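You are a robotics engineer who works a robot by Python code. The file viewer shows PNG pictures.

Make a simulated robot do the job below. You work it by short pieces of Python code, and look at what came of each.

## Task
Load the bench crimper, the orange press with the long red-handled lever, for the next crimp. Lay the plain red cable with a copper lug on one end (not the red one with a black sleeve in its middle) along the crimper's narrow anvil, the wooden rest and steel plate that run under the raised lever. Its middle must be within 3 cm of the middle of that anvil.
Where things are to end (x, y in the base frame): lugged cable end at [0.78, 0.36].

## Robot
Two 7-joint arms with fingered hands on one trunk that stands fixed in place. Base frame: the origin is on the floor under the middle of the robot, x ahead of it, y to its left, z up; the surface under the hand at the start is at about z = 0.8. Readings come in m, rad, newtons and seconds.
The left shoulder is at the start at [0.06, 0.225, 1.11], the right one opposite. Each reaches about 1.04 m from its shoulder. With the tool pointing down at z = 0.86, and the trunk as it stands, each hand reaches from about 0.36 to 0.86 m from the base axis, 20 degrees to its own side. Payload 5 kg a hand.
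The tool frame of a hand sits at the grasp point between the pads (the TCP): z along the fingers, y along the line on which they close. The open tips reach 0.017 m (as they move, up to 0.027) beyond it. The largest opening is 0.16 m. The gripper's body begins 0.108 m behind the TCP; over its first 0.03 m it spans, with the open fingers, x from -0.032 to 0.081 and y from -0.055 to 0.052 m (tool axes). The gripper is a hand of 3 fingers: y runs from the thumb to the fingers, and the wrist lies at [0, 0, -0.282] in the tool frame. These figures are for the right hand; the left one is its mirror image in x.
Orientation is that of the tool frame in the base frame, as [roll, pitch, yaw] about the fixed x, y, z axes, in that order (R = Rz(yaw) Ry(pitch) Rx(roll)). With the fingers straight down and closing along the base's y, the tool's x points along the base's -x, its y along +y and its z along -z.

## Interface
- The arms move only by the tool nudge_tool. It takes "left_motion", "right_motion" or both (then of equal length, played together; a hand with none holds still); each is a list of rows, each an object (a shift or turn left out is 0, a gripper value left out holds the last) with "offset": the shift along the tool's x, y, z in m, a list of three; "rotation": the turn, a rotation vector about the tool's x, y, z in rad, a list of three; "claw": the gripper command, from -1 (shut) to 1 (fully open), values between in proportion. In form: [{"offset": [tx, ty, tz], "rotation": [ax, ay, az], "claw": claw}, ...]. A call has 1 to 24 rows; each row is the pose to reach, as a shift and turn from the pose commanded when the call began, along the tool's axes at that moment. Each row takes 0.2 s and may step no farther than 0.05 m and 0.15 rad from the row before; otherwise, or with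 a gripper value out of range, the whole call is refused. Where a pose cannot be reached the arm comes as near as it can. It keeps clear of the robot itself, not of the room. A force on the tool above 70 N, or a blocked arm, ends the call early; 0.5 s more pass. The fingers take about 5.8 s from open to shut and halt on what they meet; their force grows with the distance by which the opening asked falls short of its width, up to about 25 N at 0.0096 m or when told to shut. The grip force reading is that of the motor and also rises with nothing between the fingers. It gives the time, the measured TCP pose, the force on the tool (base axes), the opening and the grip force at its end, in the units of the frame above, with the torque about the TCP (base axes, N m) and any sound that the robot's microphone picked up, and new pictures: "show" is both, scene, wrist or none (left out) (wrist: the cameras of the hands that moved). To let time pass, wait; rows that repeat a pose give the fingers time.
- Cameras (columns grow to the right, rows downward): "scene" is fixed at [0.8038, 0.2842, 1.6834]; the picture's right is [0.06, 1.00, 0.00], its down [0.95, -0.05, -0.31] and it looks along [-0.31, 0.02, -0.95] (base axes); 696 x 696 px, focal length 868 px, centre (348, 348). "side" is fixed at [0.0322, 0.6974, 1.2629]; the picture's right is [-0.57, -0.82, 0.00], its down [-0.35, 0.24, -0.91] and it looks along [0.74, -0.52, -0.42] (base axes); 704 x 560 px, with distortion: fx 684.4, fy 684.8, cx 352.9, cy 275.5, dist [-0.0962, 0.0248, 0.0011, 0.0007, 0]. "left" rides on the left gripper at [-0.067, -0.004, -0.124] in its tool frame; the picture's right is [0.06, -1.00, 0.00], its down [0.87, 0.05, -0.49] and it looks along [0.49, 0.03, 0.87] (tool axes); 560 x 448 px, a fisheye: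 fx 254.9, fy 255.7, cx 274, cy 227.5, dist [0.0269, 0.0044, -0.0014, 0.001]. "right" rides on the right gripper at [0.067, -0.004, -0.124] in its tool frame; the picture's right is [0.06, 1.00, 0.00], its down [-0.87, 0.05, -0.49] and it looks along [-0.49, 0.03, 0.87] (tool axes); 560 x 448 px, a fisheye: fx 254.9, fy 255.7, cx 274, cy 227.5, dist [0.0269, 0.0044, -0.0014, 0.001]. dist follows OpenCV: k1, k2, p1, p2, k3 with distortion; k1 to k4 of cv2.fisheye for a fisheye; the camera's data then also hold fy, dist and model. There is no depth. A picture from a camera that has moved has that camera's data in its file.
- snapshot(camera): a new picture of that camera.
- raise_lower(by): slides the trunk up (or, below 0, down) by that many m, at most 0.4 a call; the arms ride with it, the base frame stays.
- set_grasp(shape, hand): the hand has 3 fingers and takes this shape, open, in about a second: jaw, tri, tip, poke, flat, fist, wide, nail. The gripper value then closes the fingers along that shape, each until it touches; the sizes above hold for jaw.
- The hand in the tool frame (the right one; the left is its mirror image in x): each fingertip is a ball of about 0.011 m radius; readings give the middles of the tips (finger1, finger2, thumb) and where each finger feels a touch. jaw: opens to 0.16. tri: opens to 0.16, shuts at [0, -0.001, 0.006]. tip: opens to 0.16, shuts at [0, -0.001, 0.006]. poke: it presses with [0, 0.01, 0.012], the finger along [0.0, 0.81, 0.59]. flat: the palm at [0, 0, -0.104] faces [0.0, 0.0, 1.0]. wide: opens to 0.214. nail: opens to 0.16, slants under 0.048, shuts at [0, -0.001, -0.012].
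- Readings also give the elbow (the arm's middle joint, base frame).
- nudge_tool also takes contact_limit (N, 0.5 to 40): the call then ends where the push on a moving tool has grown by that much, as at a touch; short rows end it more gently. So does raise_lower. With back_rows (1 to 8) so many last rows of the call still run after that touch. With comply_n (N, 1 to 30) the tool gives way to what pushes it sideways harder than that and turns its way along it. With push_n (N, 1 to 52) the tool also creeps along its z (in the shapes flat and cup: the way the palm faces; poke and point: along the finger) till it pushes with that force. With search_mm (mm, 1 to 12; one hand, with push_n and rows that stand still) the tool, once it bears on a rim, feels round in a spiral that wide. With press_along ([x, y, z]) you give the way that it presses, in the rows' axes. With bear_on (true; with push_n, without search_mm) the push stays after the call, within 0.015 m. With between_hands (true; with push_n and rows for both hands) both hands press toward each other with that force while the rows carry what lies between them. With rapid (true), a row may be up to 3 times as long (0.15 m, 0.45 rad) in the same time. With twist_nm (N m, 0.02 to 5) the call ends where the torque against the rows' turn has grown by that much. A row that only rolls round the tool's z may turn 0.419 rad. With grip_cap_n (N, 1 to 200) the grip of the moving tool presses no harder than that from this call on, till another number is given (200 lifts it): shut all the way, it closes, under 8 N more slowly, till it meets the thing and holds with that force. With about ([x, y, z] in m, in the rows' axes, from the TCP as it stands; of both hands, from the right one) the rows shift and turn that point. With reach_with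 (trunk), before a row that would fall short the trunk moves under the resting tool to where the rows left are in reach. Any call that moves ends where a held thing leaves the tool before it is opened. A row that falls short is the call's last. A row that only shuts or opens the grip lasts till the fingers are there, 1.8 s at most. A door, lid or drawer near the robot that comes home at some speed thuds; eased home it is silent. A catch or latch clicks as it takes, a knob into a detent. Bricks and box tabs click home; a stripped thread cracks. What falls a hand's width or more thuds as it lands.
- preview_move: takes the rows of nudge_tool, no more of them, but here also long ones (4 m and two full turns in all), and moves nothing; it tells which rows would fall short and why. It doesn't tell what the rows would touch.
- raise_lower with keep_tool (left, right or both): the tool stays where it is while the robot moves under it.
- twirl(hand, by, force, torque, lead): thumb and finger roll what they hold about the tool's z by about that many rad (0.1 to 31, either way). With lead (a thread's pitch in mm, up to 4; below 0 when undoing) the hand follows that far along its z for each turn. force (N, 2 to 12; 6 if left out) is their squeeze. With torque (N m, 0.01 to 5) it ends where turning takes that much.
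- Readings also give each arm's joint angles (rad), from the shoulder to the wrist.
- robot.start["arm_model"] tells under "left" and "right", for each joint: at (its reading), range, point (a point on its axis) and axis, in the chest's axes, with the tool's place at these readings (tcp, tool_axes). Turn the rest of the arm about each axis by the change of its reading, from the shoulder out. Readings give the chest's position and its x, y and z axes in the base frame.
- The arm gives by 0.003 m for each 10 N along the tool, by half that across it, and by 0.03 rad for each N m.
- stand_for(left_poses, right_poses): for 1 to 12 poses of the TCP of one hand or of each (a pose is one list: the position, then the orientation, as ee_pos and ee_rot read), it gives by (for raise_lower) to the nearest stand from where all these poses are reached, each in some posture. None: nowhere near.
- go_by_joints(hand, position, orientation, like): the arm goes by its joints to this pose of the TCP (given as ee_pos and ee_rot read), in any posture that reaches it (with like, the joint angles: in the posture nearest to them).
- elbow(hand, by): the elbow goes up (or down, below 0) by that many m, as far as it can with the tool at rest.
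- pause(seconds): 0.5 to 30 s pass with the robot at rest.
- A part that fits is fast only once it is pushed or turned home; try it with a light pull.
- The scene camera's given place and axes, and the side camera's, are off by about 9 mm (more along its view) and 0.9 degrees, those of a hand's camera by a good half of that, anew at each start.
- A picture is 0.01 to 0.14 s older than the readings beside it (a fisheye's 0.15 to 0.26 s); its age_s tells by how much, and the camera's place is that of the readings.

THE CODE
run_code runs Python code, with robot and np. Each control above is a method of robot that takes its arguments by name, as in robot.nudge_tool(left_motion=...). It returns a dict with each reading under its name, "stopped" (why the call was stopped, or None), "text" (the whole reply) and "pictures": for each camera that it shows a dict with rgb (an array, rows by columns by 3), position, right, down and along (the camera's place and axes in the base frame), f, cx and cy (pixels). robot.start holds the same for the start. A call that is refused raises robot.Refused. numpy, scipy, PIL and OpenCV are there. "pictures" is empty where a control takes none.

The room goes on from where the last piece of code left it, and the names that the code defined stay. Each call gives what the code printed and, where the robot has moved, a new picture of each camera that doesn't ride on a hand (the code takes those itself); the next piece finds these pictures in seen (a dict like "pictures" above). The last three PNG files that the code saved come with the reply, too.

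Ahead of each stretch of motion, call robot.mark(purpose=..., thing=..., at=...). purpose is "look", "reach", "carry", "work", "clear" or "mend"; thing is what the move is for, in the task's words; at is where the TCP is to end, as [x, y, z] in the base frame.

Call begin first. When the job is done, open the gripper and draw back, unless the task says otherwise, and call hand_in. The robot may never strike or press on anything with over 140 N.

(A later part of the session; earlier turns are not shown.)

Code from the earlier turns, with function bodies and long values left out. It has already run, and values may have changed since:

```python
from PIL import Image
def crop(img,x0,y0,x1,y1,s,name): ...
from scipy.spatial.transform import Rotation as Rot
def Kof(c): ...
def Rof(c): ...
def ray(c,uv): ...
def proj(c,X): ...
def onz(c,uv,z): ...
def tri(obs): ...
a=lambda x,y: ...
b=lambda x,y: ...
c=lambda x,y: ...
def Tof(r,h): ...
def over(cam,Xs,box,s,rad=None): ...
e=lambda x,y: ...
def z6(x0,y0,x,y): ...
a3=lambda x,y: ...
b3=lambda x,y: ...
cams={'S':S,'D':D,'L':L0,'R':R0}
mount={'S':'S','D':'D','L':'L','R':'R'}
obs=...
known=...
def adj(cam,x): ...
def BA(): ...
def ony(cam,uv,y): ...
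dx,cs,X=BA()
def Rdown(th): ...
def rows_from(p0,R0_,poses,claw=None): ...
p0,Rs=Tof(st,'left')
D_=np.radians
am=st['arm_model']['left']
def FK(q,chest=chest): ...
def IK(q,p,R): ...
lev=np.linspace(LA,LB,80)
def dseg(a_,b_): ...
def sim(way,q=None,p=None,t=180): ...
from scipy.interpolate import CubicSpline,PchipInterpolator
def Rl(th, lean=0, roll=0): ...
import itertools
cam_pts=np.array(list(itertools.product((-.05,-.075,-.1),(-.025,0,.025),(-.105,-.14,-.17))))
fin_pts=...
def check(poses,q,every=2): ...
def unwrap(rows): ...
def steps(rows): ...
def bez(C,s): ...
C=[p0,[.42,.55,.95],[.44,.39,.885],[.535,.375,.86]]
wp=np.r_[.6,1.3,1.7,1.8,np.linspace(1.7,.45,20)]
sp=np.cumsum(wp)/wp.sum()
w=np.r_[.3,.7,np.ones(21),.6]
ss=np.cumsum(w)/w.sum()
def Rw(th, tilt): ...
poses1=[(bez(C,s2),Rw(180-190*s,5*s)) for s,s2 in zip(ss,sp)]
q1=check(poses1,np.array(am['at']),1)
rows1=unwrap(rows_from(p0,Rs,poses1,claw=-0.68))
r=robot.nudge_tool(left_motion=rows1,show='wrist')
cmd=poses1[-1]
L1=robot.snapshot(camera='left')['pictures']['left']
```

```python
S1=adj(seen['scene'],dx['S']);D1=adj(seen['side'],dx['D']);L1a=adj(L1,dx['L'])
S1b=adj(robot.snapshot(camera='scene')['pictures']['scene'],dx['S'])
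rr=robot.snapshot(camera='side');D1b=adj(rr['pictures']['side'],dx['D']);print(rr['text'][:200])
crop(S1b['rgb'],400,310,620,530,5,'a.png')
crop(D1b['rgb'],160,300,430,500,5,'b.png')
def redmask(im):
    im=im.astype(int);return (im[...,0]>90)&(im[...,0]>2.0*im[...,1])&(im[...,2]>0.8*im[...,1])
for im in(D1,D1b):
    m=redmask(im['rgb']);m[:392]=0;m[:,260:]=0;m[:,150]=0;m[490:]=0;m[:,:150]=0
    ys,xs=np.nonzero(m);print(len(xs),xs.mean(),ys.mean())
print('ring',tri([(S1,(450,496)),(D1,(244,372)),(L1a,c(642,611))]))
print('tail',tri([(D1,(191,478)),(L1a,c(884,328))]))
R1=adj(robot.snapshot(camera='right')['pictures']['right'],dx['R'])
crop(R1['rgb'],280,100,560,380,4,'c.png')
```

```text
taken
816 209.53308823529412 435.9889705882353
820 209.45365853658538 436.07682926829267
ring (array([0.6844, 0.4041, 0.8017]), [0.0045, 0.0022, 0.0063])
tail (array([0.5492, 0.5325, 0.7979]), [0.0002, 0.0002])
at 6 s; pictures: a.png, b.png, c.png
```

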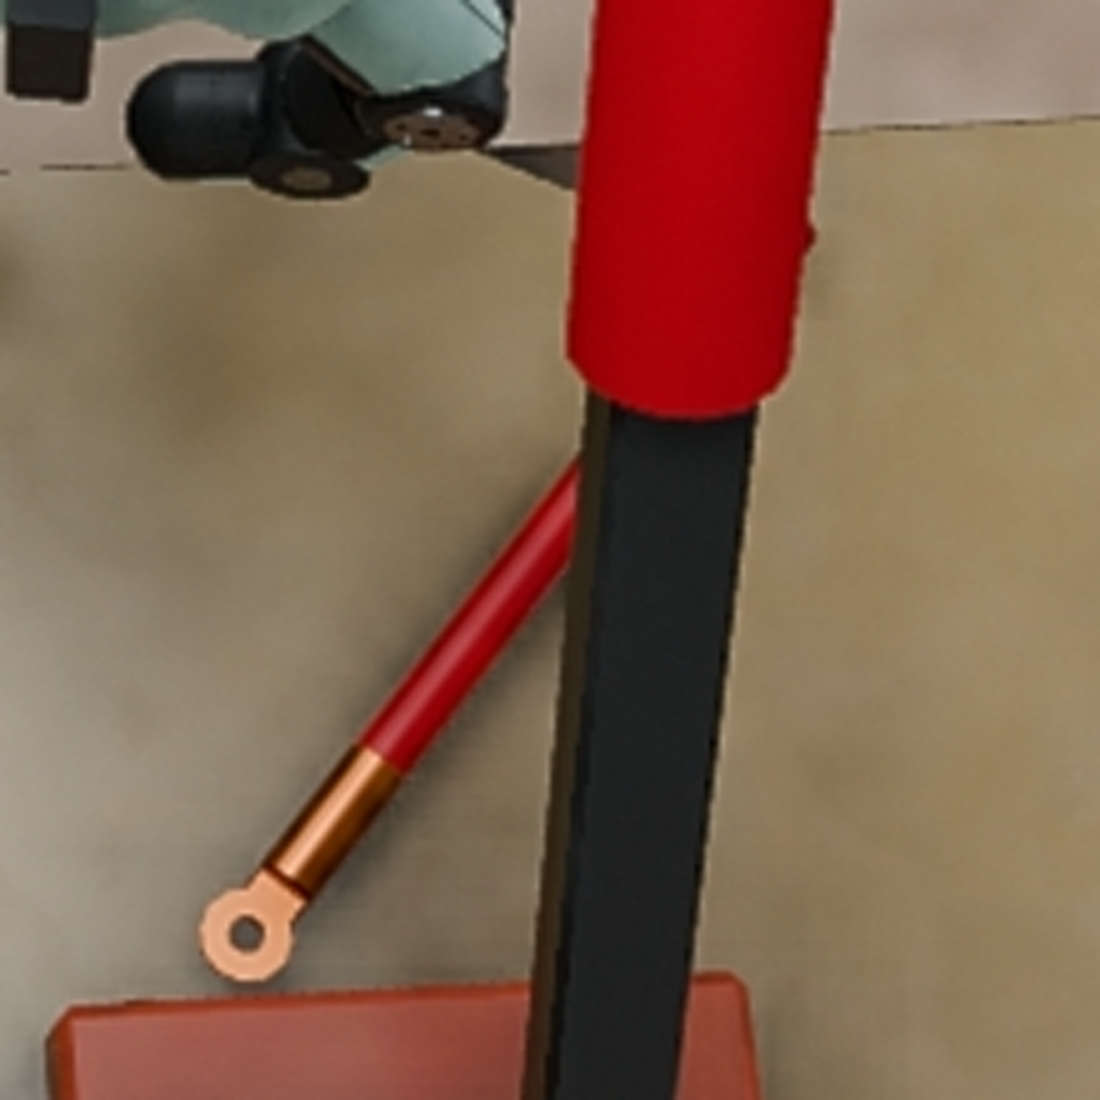

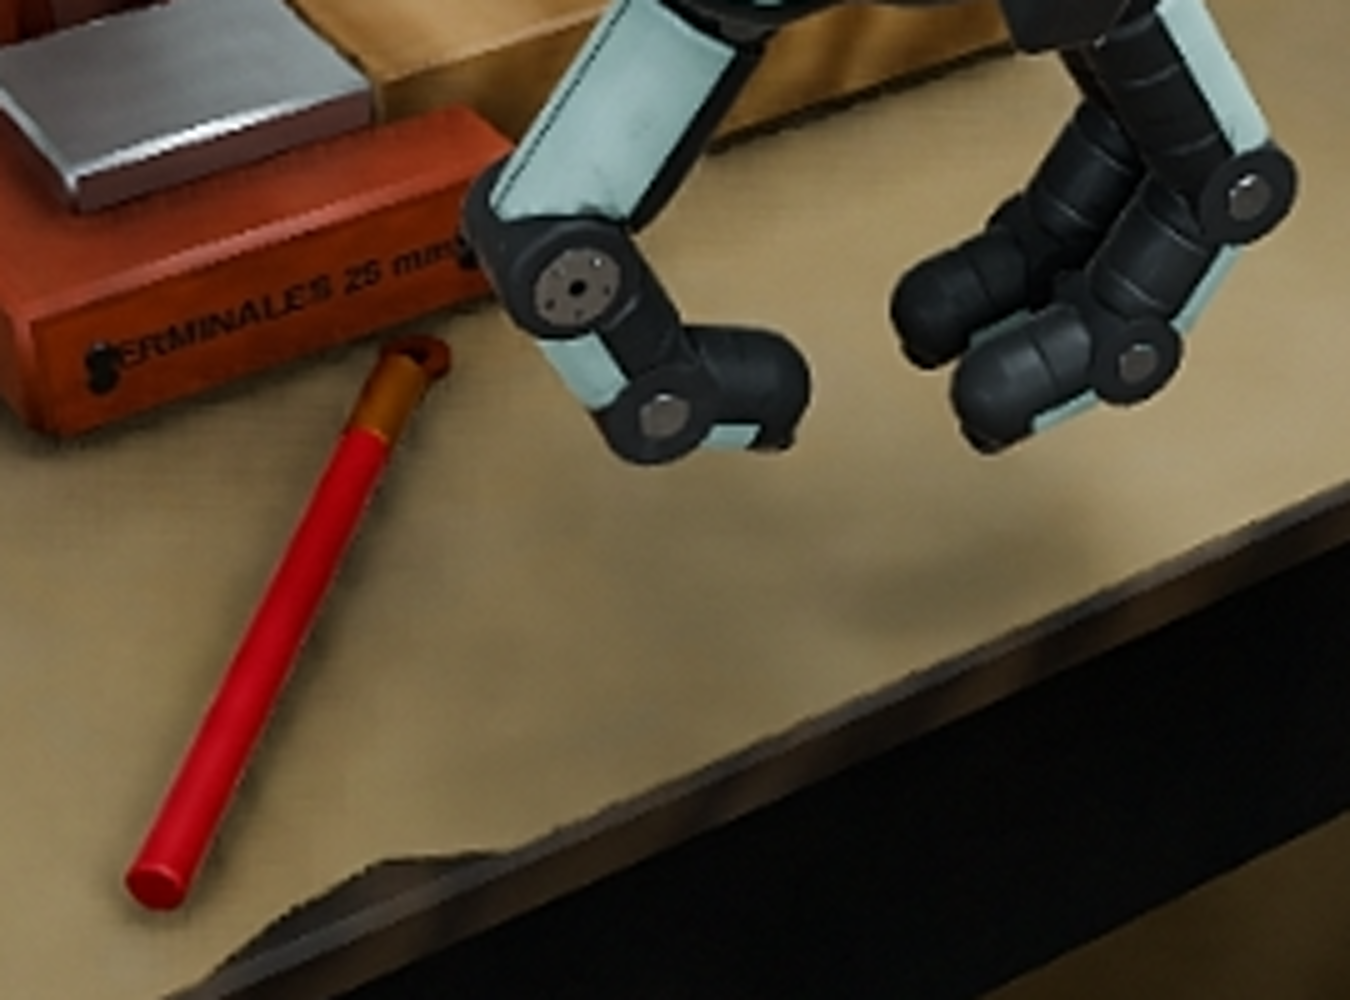

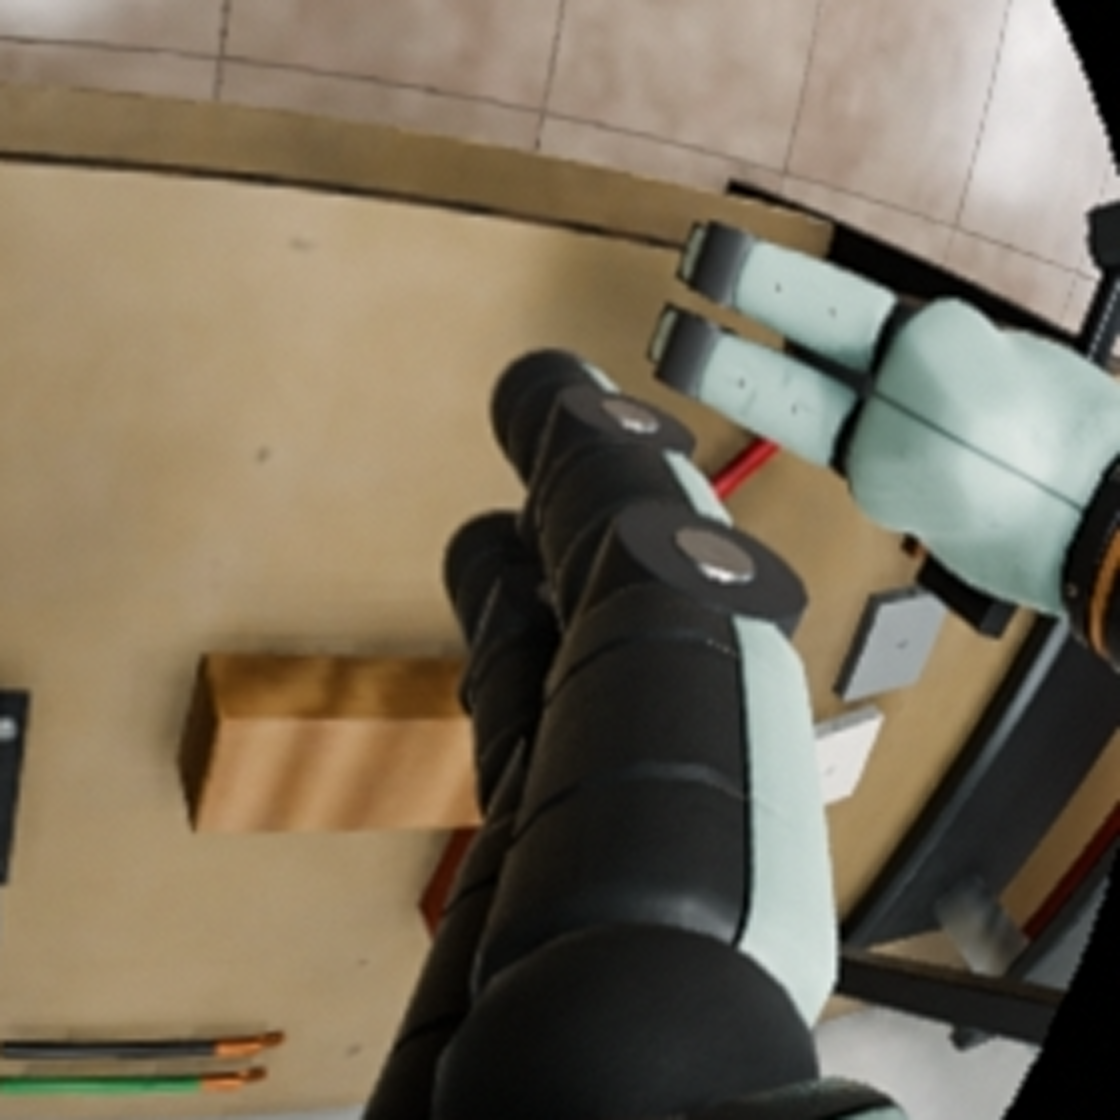

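```python
cams['L1']=L1;mount['L1']='L'
a5=lambda x,y:(400+(x+.5)/5-.5,310+(y+.5)/5-.5)
b5=lambda x,y:(160+(x+.5)/5-.5,300+(y+.5)/5-.5)
obs['ring2']={'S':a5(246,934),'D':b5(416,354),'L1':c(642,610)}
obs['joint2']={'S':a5(382,759),'D':b5(366,445),'L1':c(692,568)}
obs['tail2']={'D':b5(155,886),'L1':c(884,331)}
obs['estop']['L1']=c(281,30);obs['led']['L1']=c(131,112);obs['brown']['L1']=c(1027,432)
obs['bend']['L1']=c(8,619);obs['yend']['L1']=c(44,658);obs['bj']['L1']=c(97,610)
obs['base_nr']['L1']=c(590,692)
p1,R1_=Tof(r,'left');t1=p1+np.array(r['left_fingertips'])@R1_.T
known+= [('S',t1[2],a5(184,119),1.),('D',t1[2],b5(757,384),1.),('D',t1[0],b5(1003,392),1.),('D',t1[1],b5(941,309),1.)]
dx,cs,X=BA()
u=X['ring2']-X['tail2'];u[2]=0;print(np.linalg.norm(u));u/=np.linalg.norm(u); thc=np.degrees(np.arctan2(u[1],u[0]));print(thc)
qn=np.array(r['left_joint angles']);pp,RR,P_,A_=FK(qn);print(pp,P_,A_)
S1=adj(seen['scene'],dx['S']);D1=adj(seen['side'],dx['D'])
Image.fromarray(over(S1,[P_[5],P_[5]*.6+P_[4]*.4],(280,0,620,400),3,.05)).save('a.png')
Image.fromarray(over(D1,[P_[5],P_[5]*.6+P_[4]*.4],(150,0,490,400),3,.05)).save('b.png')
Image.fromarray(over(cs['L1'],t1,(180,150,400,320),5,.011)).save('c.png')
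```

```text
ring [0.6637 0.3052 0.8023] {'S': [0.2, -0.2], 'D': [0.1, 0.4], 'L': [0.6, -0.6]}
joint [0.633  0.3361 0.8058] {'S': [-0.7, 0.3], 'D': [-0.0, 0.4], 'L': [-1.4, 0.2]}
tail [0.5293 0.44   0.8054] {'S': [-0.0, 0.0], 'D': [0.5, -0.4], 'L': [-2.0, -0.1], 'R': [0.1, -0.1]}
wood_nr [0.7328 0.1878 0.8509] {'S': [-0.1, 0.2], 'D': [0.6, 0.0], 'R': [1.6, 0.2]}
wood_fr [0.8014 0.1888 0.8513] {'S': [0.6, 0.1], 'D': [0.6, 0.1], 'R': [-0.6, -0.0]}
wood_nl [0.733  0.3886 0.8507] {'S': [-0.3, -0.2], 'D': [-0.6, -0.1]}
wood_fl [0.8013 0.3877 0.8511] {'S': [-0.3, -0.1], 'D': [-0.5, 0.1]}
steel_fl [0.8027 0.4683 0.8499] {'S': [0.3, 0.1], 'D': [0.4, 0.0]}
base_nr [0.7033 0.3643 0.8358] {'S': [0.5, -0.0], 'D': [-0.2, 0.8], 'L1': [-2.3, 0.7]}
base_nl [0.7033 0.4937 0.8358] {'S': [-0.7, -0.1], 'D': [-1.3, -0.0]}
handle_top [0.5826 0.4303 1.1942] {'S': [0.2, 0.1], 'D': [0.4, -0.0]}
ytip [0.6613 0.0719 0.8028] {'S': [-0.2, -0.0], 'D': [-0.4, 0.5], 'R': [0.1, 0.2], 'L': [0.5, 0.2]}
btip [0.6108 0.0718 0.8031] {'S': [-0.0, 0.1], 'D': [-0.2, 0.3], 'R': [-0.0, 0.1], 'L': [0.5, 0.6]}
bj [0.6104 0.0462 0.8035] {'S': [0.0, -0.4], 'D': [-0.5, -0.4], 'R': [-0.8, 0.3], 'L1': [0.4, -0.6]}
yj [0.661  0.0464 0.8033] {'S': [0.0, 0.0], 'D': [-0.3, -0.2], 'R': [-0.2, -0.6]}
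spot [0.633  0.1989 0.7992] {'S': [0.3, 0.2], 'D': [0.3, -0.5], 'R': [0.4, 0.0], 'L': [0.4, 0.5]}
estop [0.1661 0.1322 0.2495] {'S': [0.2, -0.0], 'R': [-0.2, 0.2], 'L': [-0.7, -0.1], 'L1': [-0.7, -0.0]}
led [ 0.1637 -0.1425  0.248 ] {'S': [0.1, 0.1], 'R': [-0.3, -0.2], 'L': [-1.0, 1.0], 'L1': [-0.1, 0.9]}
brown [0.6219 0.6512 0.8095] {'S': [0.1, -0.3], 'L': [-0.3, -2.3], 'D': [0.1, -0.2], 'R': [-0.1, 0.3], 'L1': [-0.1, -2.2]}
bolt [0.7823 0.1005 0.8045] {'S': [0.2, 0.1], 'D': [0.4, -0.0], 'R': [-0.1, 0.1]}
yend [ 0.6592 -0.1052  0.8054] {'D': [0.3, -0.4], 'R': [0.1, -0.4], 'L1': [0.9, 0.1]}
bend [ 0.6092 -0.1056  0.8043] {'D': [0.4, -0.2], 'R': [0.2, -0.1], 'L1': [0.6, -0.0]}
ring2 [0.686  0.4047 0.8014] {'S': [-0.3, 0.1], 'D': [0.4, 0.6], 'L1': [0.9, 0.5]}
joint2 [0.6534 0.434  0.8068] {'S': [-0.8, 0.2], 'D': [0.1, -0.5], 'L1': [1.6, -0.7]}
tail2 [0.547  0.5324 0.8028] {'D': [-0.0, -0.0], 'L1': [-0.0, -0.0]}
[[-1.9, -3.0], [-1.9, -2.2], [1.9, -1.9], [-0.9, -0.1], [-0.1, -0.6], [0.9, 0.3], [0.1, -0.2], [-1.1, 0.3], [0.5, 0.3], [-0.4, 0.7], [-0.4, 0.1], [0.0, 0.2]]
{'S': array([ 0.0082,  0.0001,  0.0116, -0.0038,  0.005 , -0.0037]), 'D': array([-0.003 , -0.004 ,  0.0086, -0.009 ,  0.005 ,  0.0015]), 'L': array([ 0.0056, -0.0033, -0.0028,  0.0022,  0.0043, -0.008 ]), 'R': array([-0.0025,  0.0014, -0.0116, -0.001 , -0.0095,  0.0057])}
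0.18873436752052822
-42.60194817284916
[0.5342 0.3755 0.8589] [[0.0598 0.1668 0.9494]
 [0.0598 0.2254 1.1098]
 [0.1121 0.288  1.1985]
 [0.268  0.4328 1.3863]
 [0.3668 0.4222 1.3197]
 [0.514  0.3618 1.1396]
 [0.519  0.3652 1.0699]] [[-0.0001  0.3428  0.9394]
 [-0.4786  0.8249 -0.301 ]
 [-0.4339 -0.5202 -0.7356]
 [-0.2255  0.8532 -0.4703]
 [-0.6125  0.2513  0.7495]
 [ 0.1944  0.8087  0.5551]
 [-0.0717 -0.0482  0.9963]]
at 6 s; pictures: a.png, b.png, c.png
```

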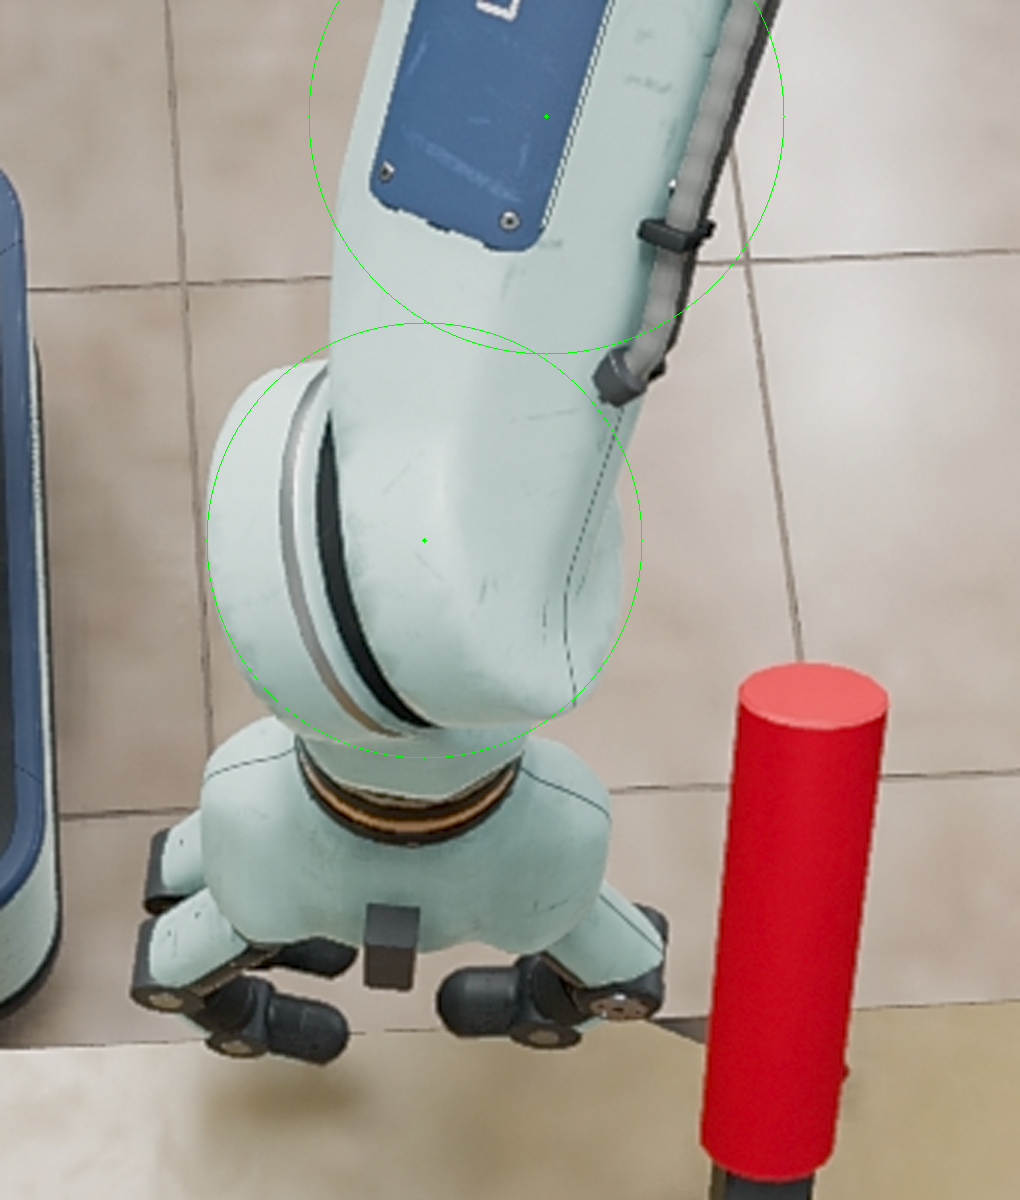

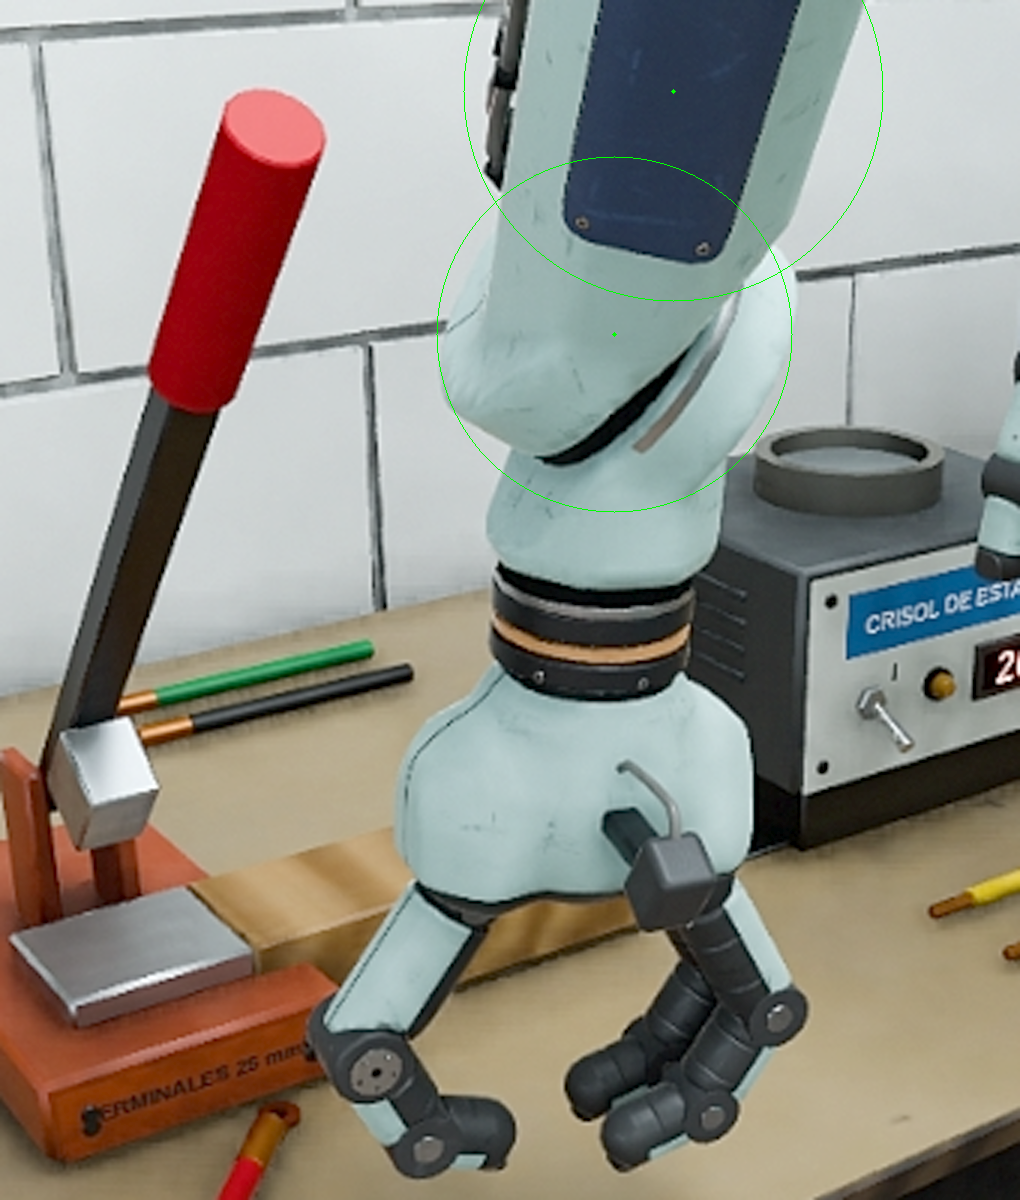

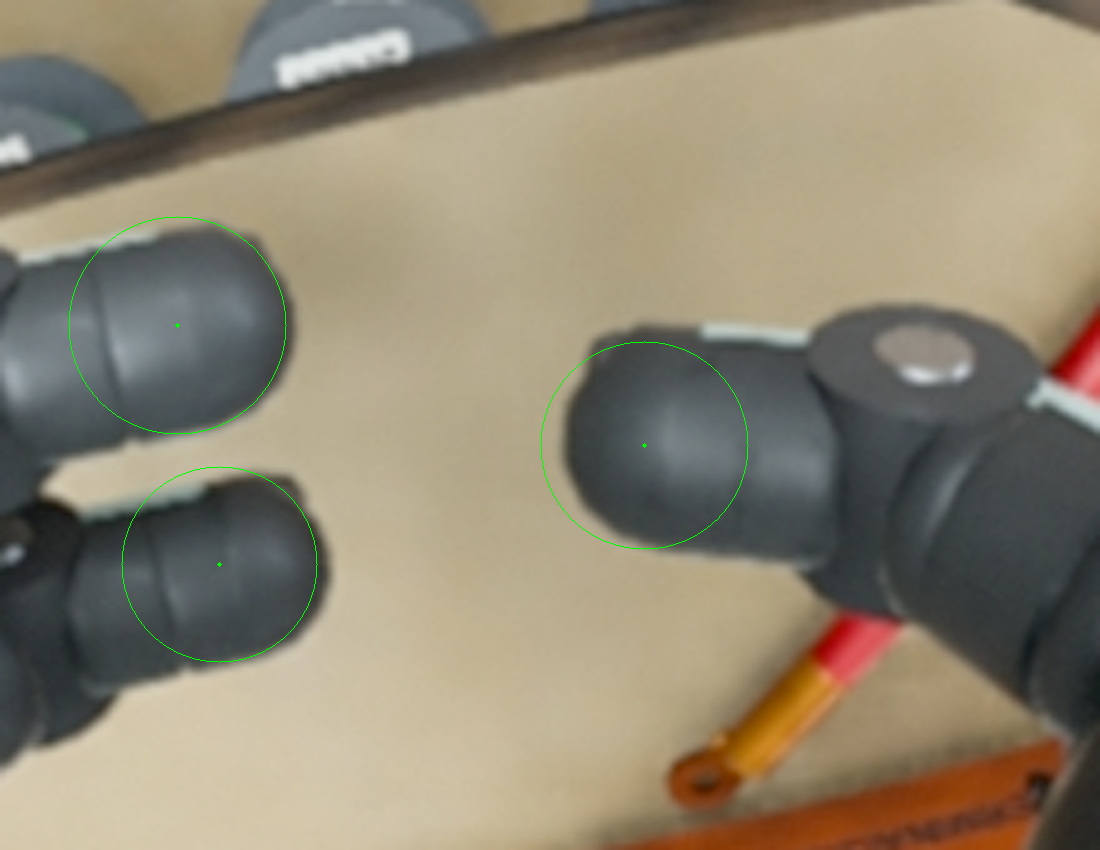

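```python
ring=onz(cs['S'],obs['ring2']['S'],.802);tail=onz(cs['D'],obs['tail2']['D'],.8055);print(ring,tail,onz(cs['L1'],obs['tail2']['L1'],.8055),onz(cs['S'],a5(815,237),.806),onz(cs['S'],a5(565,518),.806))
thc=-42.6;u=np.array([np.cos(D_(thc)),np.sin(D_(thc)),0])
tail=np.array([.545,.534,.806]);G=tail+u*.058;print(G)
def spline(keys,n,ease=True):
    # keys: rows of [x,y,z,yaw,tiltx,tilty] (wrist leans toward +x,+y by deg)
    K=np.array(keys,float);d=np.linalg.norm(np.diff(K[:,:3],axis=0),axis=1)+np.abs(np.diff(K[:,3]))*D_(1)*.12
    t=np.r_[0,np.cumsum(d)]/d.sum();f=CubicSpline(t,K,bc_type='natural')
    w=np.ones(n);w[0]=.45;w[1]=.85;w[-1]=.35;w[-2]=.7;w[-3]=.9
    return [(k[:3],Rk(*k[3:])) for k in f(np.cumsum(w)/w.sum())]
def Rk(th,tx,ty): return Rot.from_rotvec(D_(np.array([-ty,tx,0.]))).as_matrix()@Rdown(D_(th))
k0=[.535,.375,.86,-10,5*np.cos(D_(215)),5*np.sin(D_(215))]
print(np.abs(Rk(*k0[3:])-cmd[1]).max())
pre=G-u*.004
keys=[k0,[.530,.435,.845,-24,-6,0],[.555,.485,.833,-37,-4.5,2],[pre[0],pre[1],.823,thc,-3*u[0],-3*u[1]]]
poses2=spline(keys,10)
q2=check(poses2+[(np.r_[G[:2],.81],Rk(thc,-1.5*u[0],-1.5*u[1])),(np.r_[G[:2],.80],Rk(thc,0,0))],qn,1)
rows2=rows_from(*cmd,poses2);print(steps(rows2));print(robot.preview_move(left_motion=rows2)['text'])
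```

```text
[0.686  0.4049 0.802 ] [0.544  0.5334 0.8055] [0.5457 0.5304 0.8055] [0.5486 0.5363 0.806 ] [0.6057 0.4773 0.806 ]
[0.5877 0.4947 0.806 ]
0.0
0 [0.534 0.383 0.858] q7 -1.52 elb [0.265 0.437 1.386] fore 0.108 axis 0.108 cam 0.191 fing 0.127
1 [0.531 0.398 0.854] q7 -1.62 elb [0.259 0.446 1.383] fore 0.105 axis 0.106 cam 0.195 fing 0.131
2 [0.529 0.415 0.849] q7 -1.74 elb [0.252 0.457 1.379] fore 0.105 axis 0.105 cam 0.200 fing 0.136
3 [0.53  0.433 0.845] q7 -1.88 elb [0.247 0.468 1.372] fore 0.107 axis 0.107 cam 0.205 fing 0.141
4 [0.533 0.451 0.842] q7 -2.04 elb [0.244 0.479 1.364] fore 0.109 axis 0.109 cam 0.209 fing 0.145
5 [0.54  0.468 0.838] q7 -2.19 elb [0.245 0.489 1.352] fore 0.111 axis 0.111 cam 0.210 fing 0.146
6 [0.551 0.482 0.834] q7 -2.32 elb [0.252 0.497 1.339] fore 0.111 axis 0.111 cam 0.209 fing 0.145
7 [0.565 0.491 0.829] q7 -2.43 elb [0.263 0.5   1.324] fore 0.107 axis 0.107 cam 0.204 fing 0.140
8 [0.578 0.495 0.825] q7 -2.50 elb [0.274 0.501 1.312] fore 0.103 axis 0.103 cam 0.198 fing 0.135
9 [0.585 0.497 0.823] q7 -2.53 elb [0.281 0.501 1.305] fore 0.100 axis 0.100 cam 0.195 fing 0.132
10 [0.588 0.495 0.81 ] q7 -2.51 elb [0.292 0.497 1.297] fore 0.096 axis 0.096 cam 0.194 fing 0.131
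11 [0.588 0.495 0.8  ] q7 -2.49 elb [0.3   0.494 1.291] fore 0.094 axis 0.094 cam 0.195 fing 0.133
(np.float64(0.018829140201676163), np.float64(0.07573631789854278))
every row is in reach
left fingertips at the last pose, as now bent (base frame): [[0.556, 0.491, 0.835], [0.579, 0.471, 0.836], [0.6, 0.516, 0.836]]
at 6 s; pictures: scene, side
```

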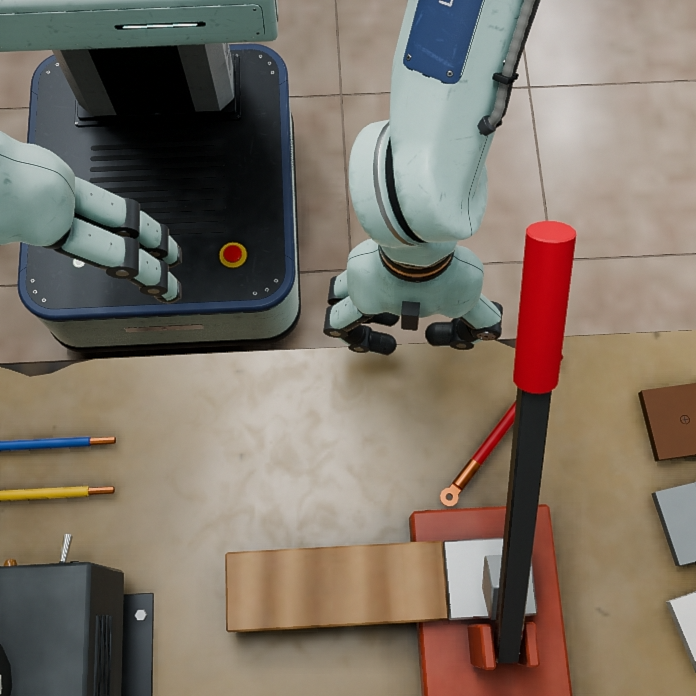

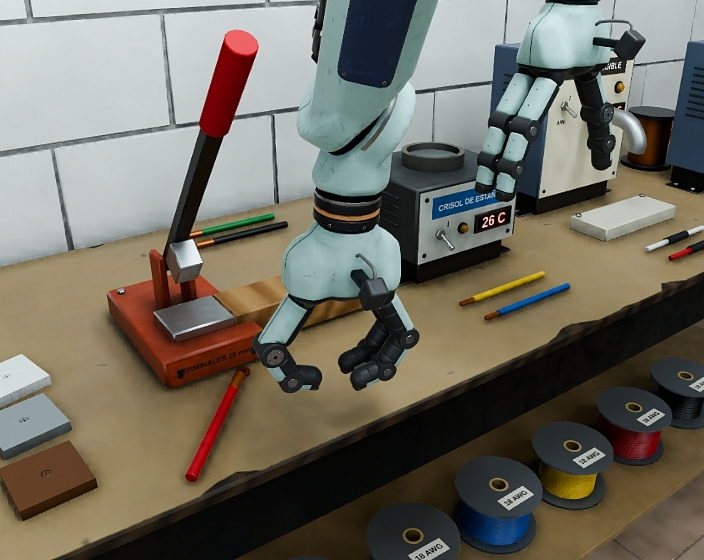

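```python
robot.mark(purpose='reach',thing='plain red cable with a copper lug',at=[float(G[0]),float(G[1]),0.802])
r=robot.nudge_tool(left_motion=rows2)
cmd=poses2[-1]
def brief(r):
    print({k:v for k,v in r.items() if k not in('text','pictures','chest axes') and not k.startswith('right')})
brief(r)
L2=robot.snapshot(camera='left')['pictures']['left']
crop(L2['rgb'],130,60,430,400,4,'c.png')
```

```text
{'stopped': None, 'time': 8.6, 'left_ee_pos': [0.5839, 0.497, 0.823], 'left_ee_rot': [3.137, -0.051, -0.745], 'left_contact_force': [0.7, 0.1, -0.7], 'left_torque': [-0.01, -0.01, 0.03], 'left_grip_width': 0.0258, 'left_gripper_force': 0.1, 'left_shape': 'nail', 'left_fingertips': [[-0.016, 0.0226, -0.0119], [0.0142, 0.0229, -0.0122], [0.0003, -0.0249, -0.0128]], 'left_joint angles': [0.782, 0.723, 0.454, 1.585, -1.038, 1.005, -2.539], 'left_elbow': [0.2826, 0.5008, 1.3036], "left joints allow a turn about the tool's z of": [0.524, -6.283], 'trunk travel left (down, up)': [-0.498, 0.092], 'chest position': [-0.0001, 0.0004, 1.1101]}
at 9 s; pictures: scene, side, c.png
```

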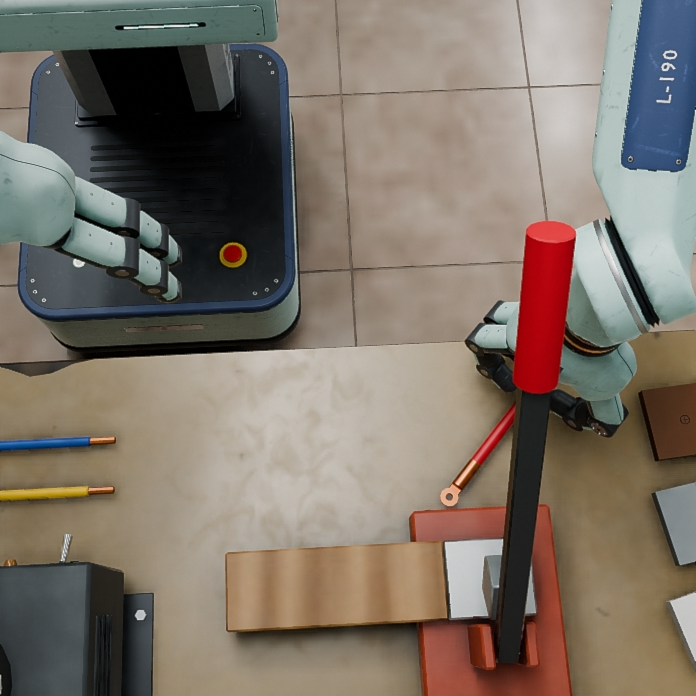

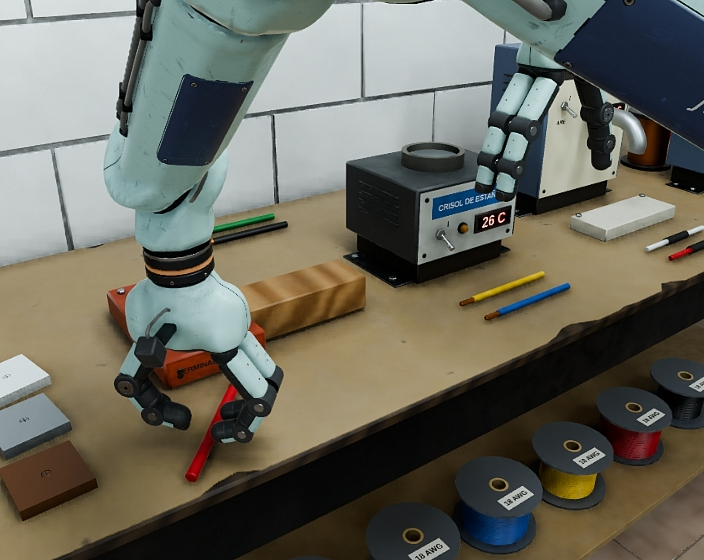

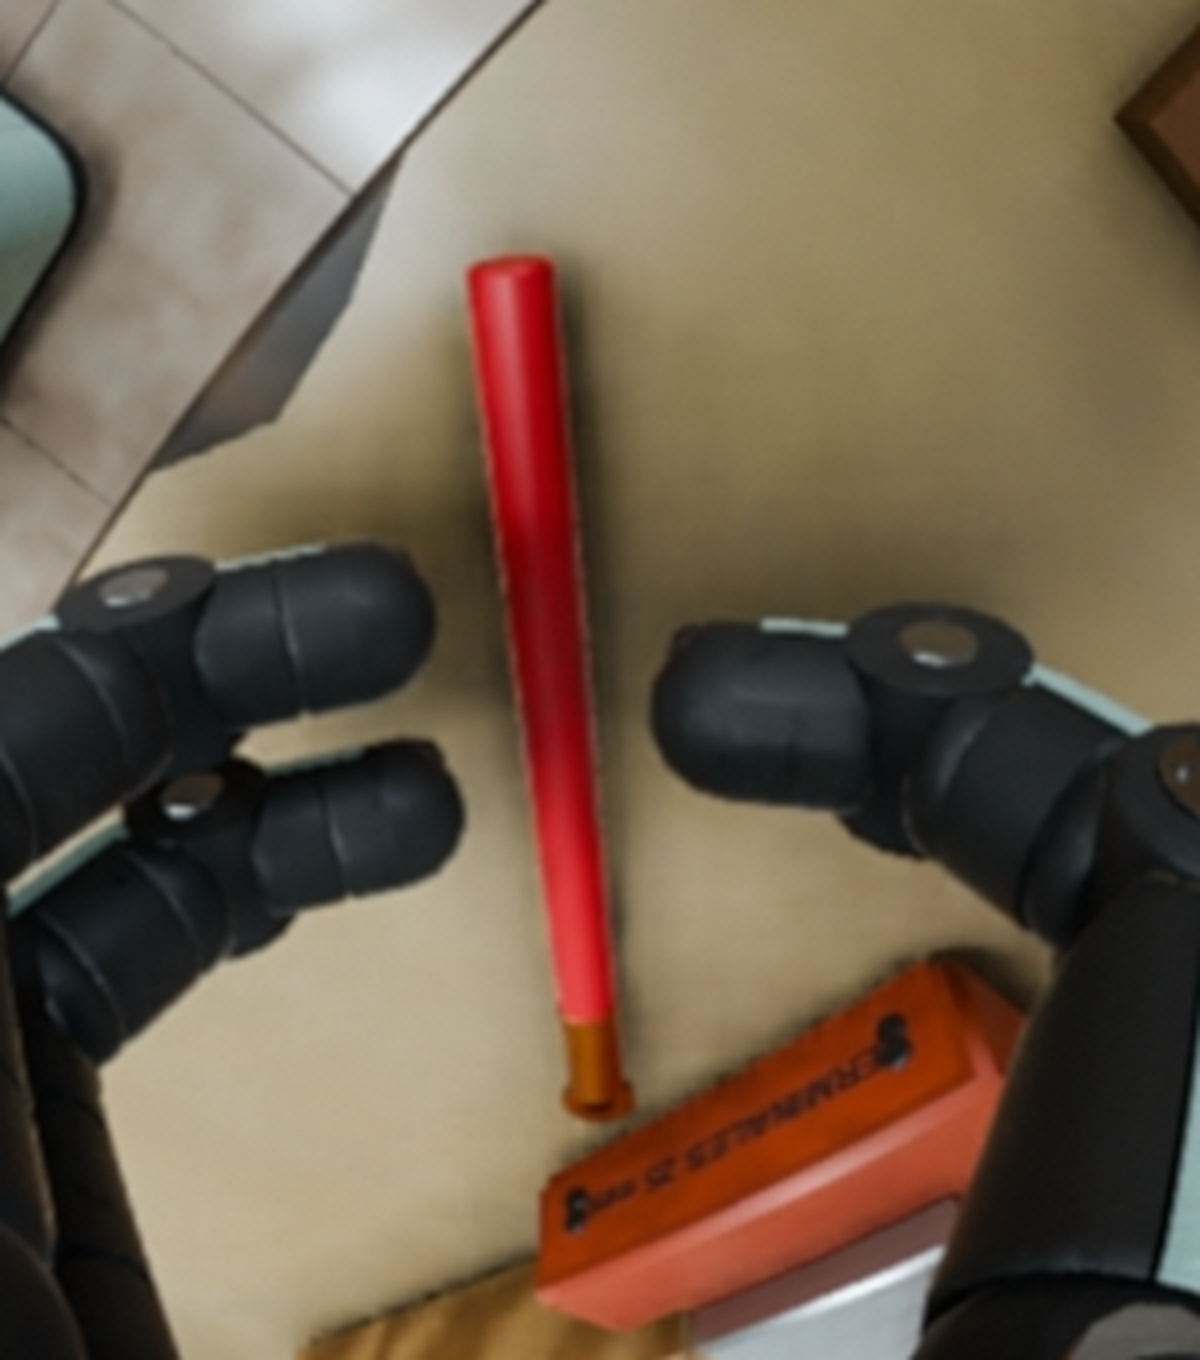

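```python
P2=cmd[0]
poses3=[(P2+(np.r_[G[:2],.8045]-P2)*s,Rk(thc,-3*u[0]*(1-s),-3*u[1]*(1-s))) for s in(.25,.6,.87,1)]
r=robot.nudge_tool(left_motion=rows_from(*cmd,poses3));cmd=poses3[-1];brief(r)
r=robot.nudge_tool(left_motion=[{'offset':[0,0,0]}]*3,push_n=3);brief(r)
if r['left_contact_force'][2]>1.2 and not r['stopped']:
    r=robot.nudge_tool(left_motion=[{'claw':-1}],push_n=3,grip_cap_n=8);brief(r)
L3=robot.snapshot(camera='left')['pictures']['left']
crop(L3['rgb'],130,60,430,400,4,'c.png')
crop(robot.snapshot(camera='side')['pictures']['side']['rgb'],100,340,320,510,6,'b.png')
```

```text
{'stopped': None, 'time': 9.9, 'left_ee_pos': [0.5858, 0.4939, 0.8055], 'left_ee_rot': [-3.138, -0.002, -0.744], 'left_contact_force': [-0.2, -0.3, -0.3], 'left_torque': [0.06, 0.03, 0.0], 'left_grip_width': 0.0258, 'left_gripper_force': 0.0, 'left_shape': 'nail', 'left_fingertips': [[-0.016, 0.0226, -0.0119], [0.0142, 0.0229, -0.0122], [0.0003, -0.0249, -0.0128]], 'left_joint angles': [0.728, 0.763, 0.407, 1.564, -1.086, 1.018, -2.491], 'left_elbow': [0.2971, 0.493, 1.2929], "left joints allow a turn about the tool's z of": [0.524, -6.283], 'trunk travel left (down, up)': [-0.498, 0.092], 'chest position': [-0.0, 0.0004, 1.1101]}
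{'stopped': None, 'time': 10.9, 'left_ee_pos': [0.5877, 0.4942, 0.8015], 'left_ee_rot': [-3.138, -0.002, -0.744], 'left_contact_force': [-0.1, 0.1, -0.5], 'left_mean force': [-0.15, -0.06, -0.28], 'left_torque': [-0.04, -0.01, 0.01], 'left_grip_width': 0.0258, 'left_gripper_force': 0.1, 'left_shape': 'nail', 'left_fingertips': [[-0.016, 0.0226, -0.0119], [0.0142, 0.0229, -0.0122], [0.0003, -0.0249, -0.0128]], 'left_joint angles': [0.726, 0.768, 0.403, 1.564, -1.089, 1.011, -2.484], 'left_elbow': [0.2965, 0.4965, 1.2921], "left joints allow a turn about the tool's z of": [0.524, -6.283], 'trunk travel left (down, up)': [-0.498, 0.092], 'chest position': [-0.0, 0.0004, 1.11]}
at 11 s; pictures: scene, side, c.png, b.png
```

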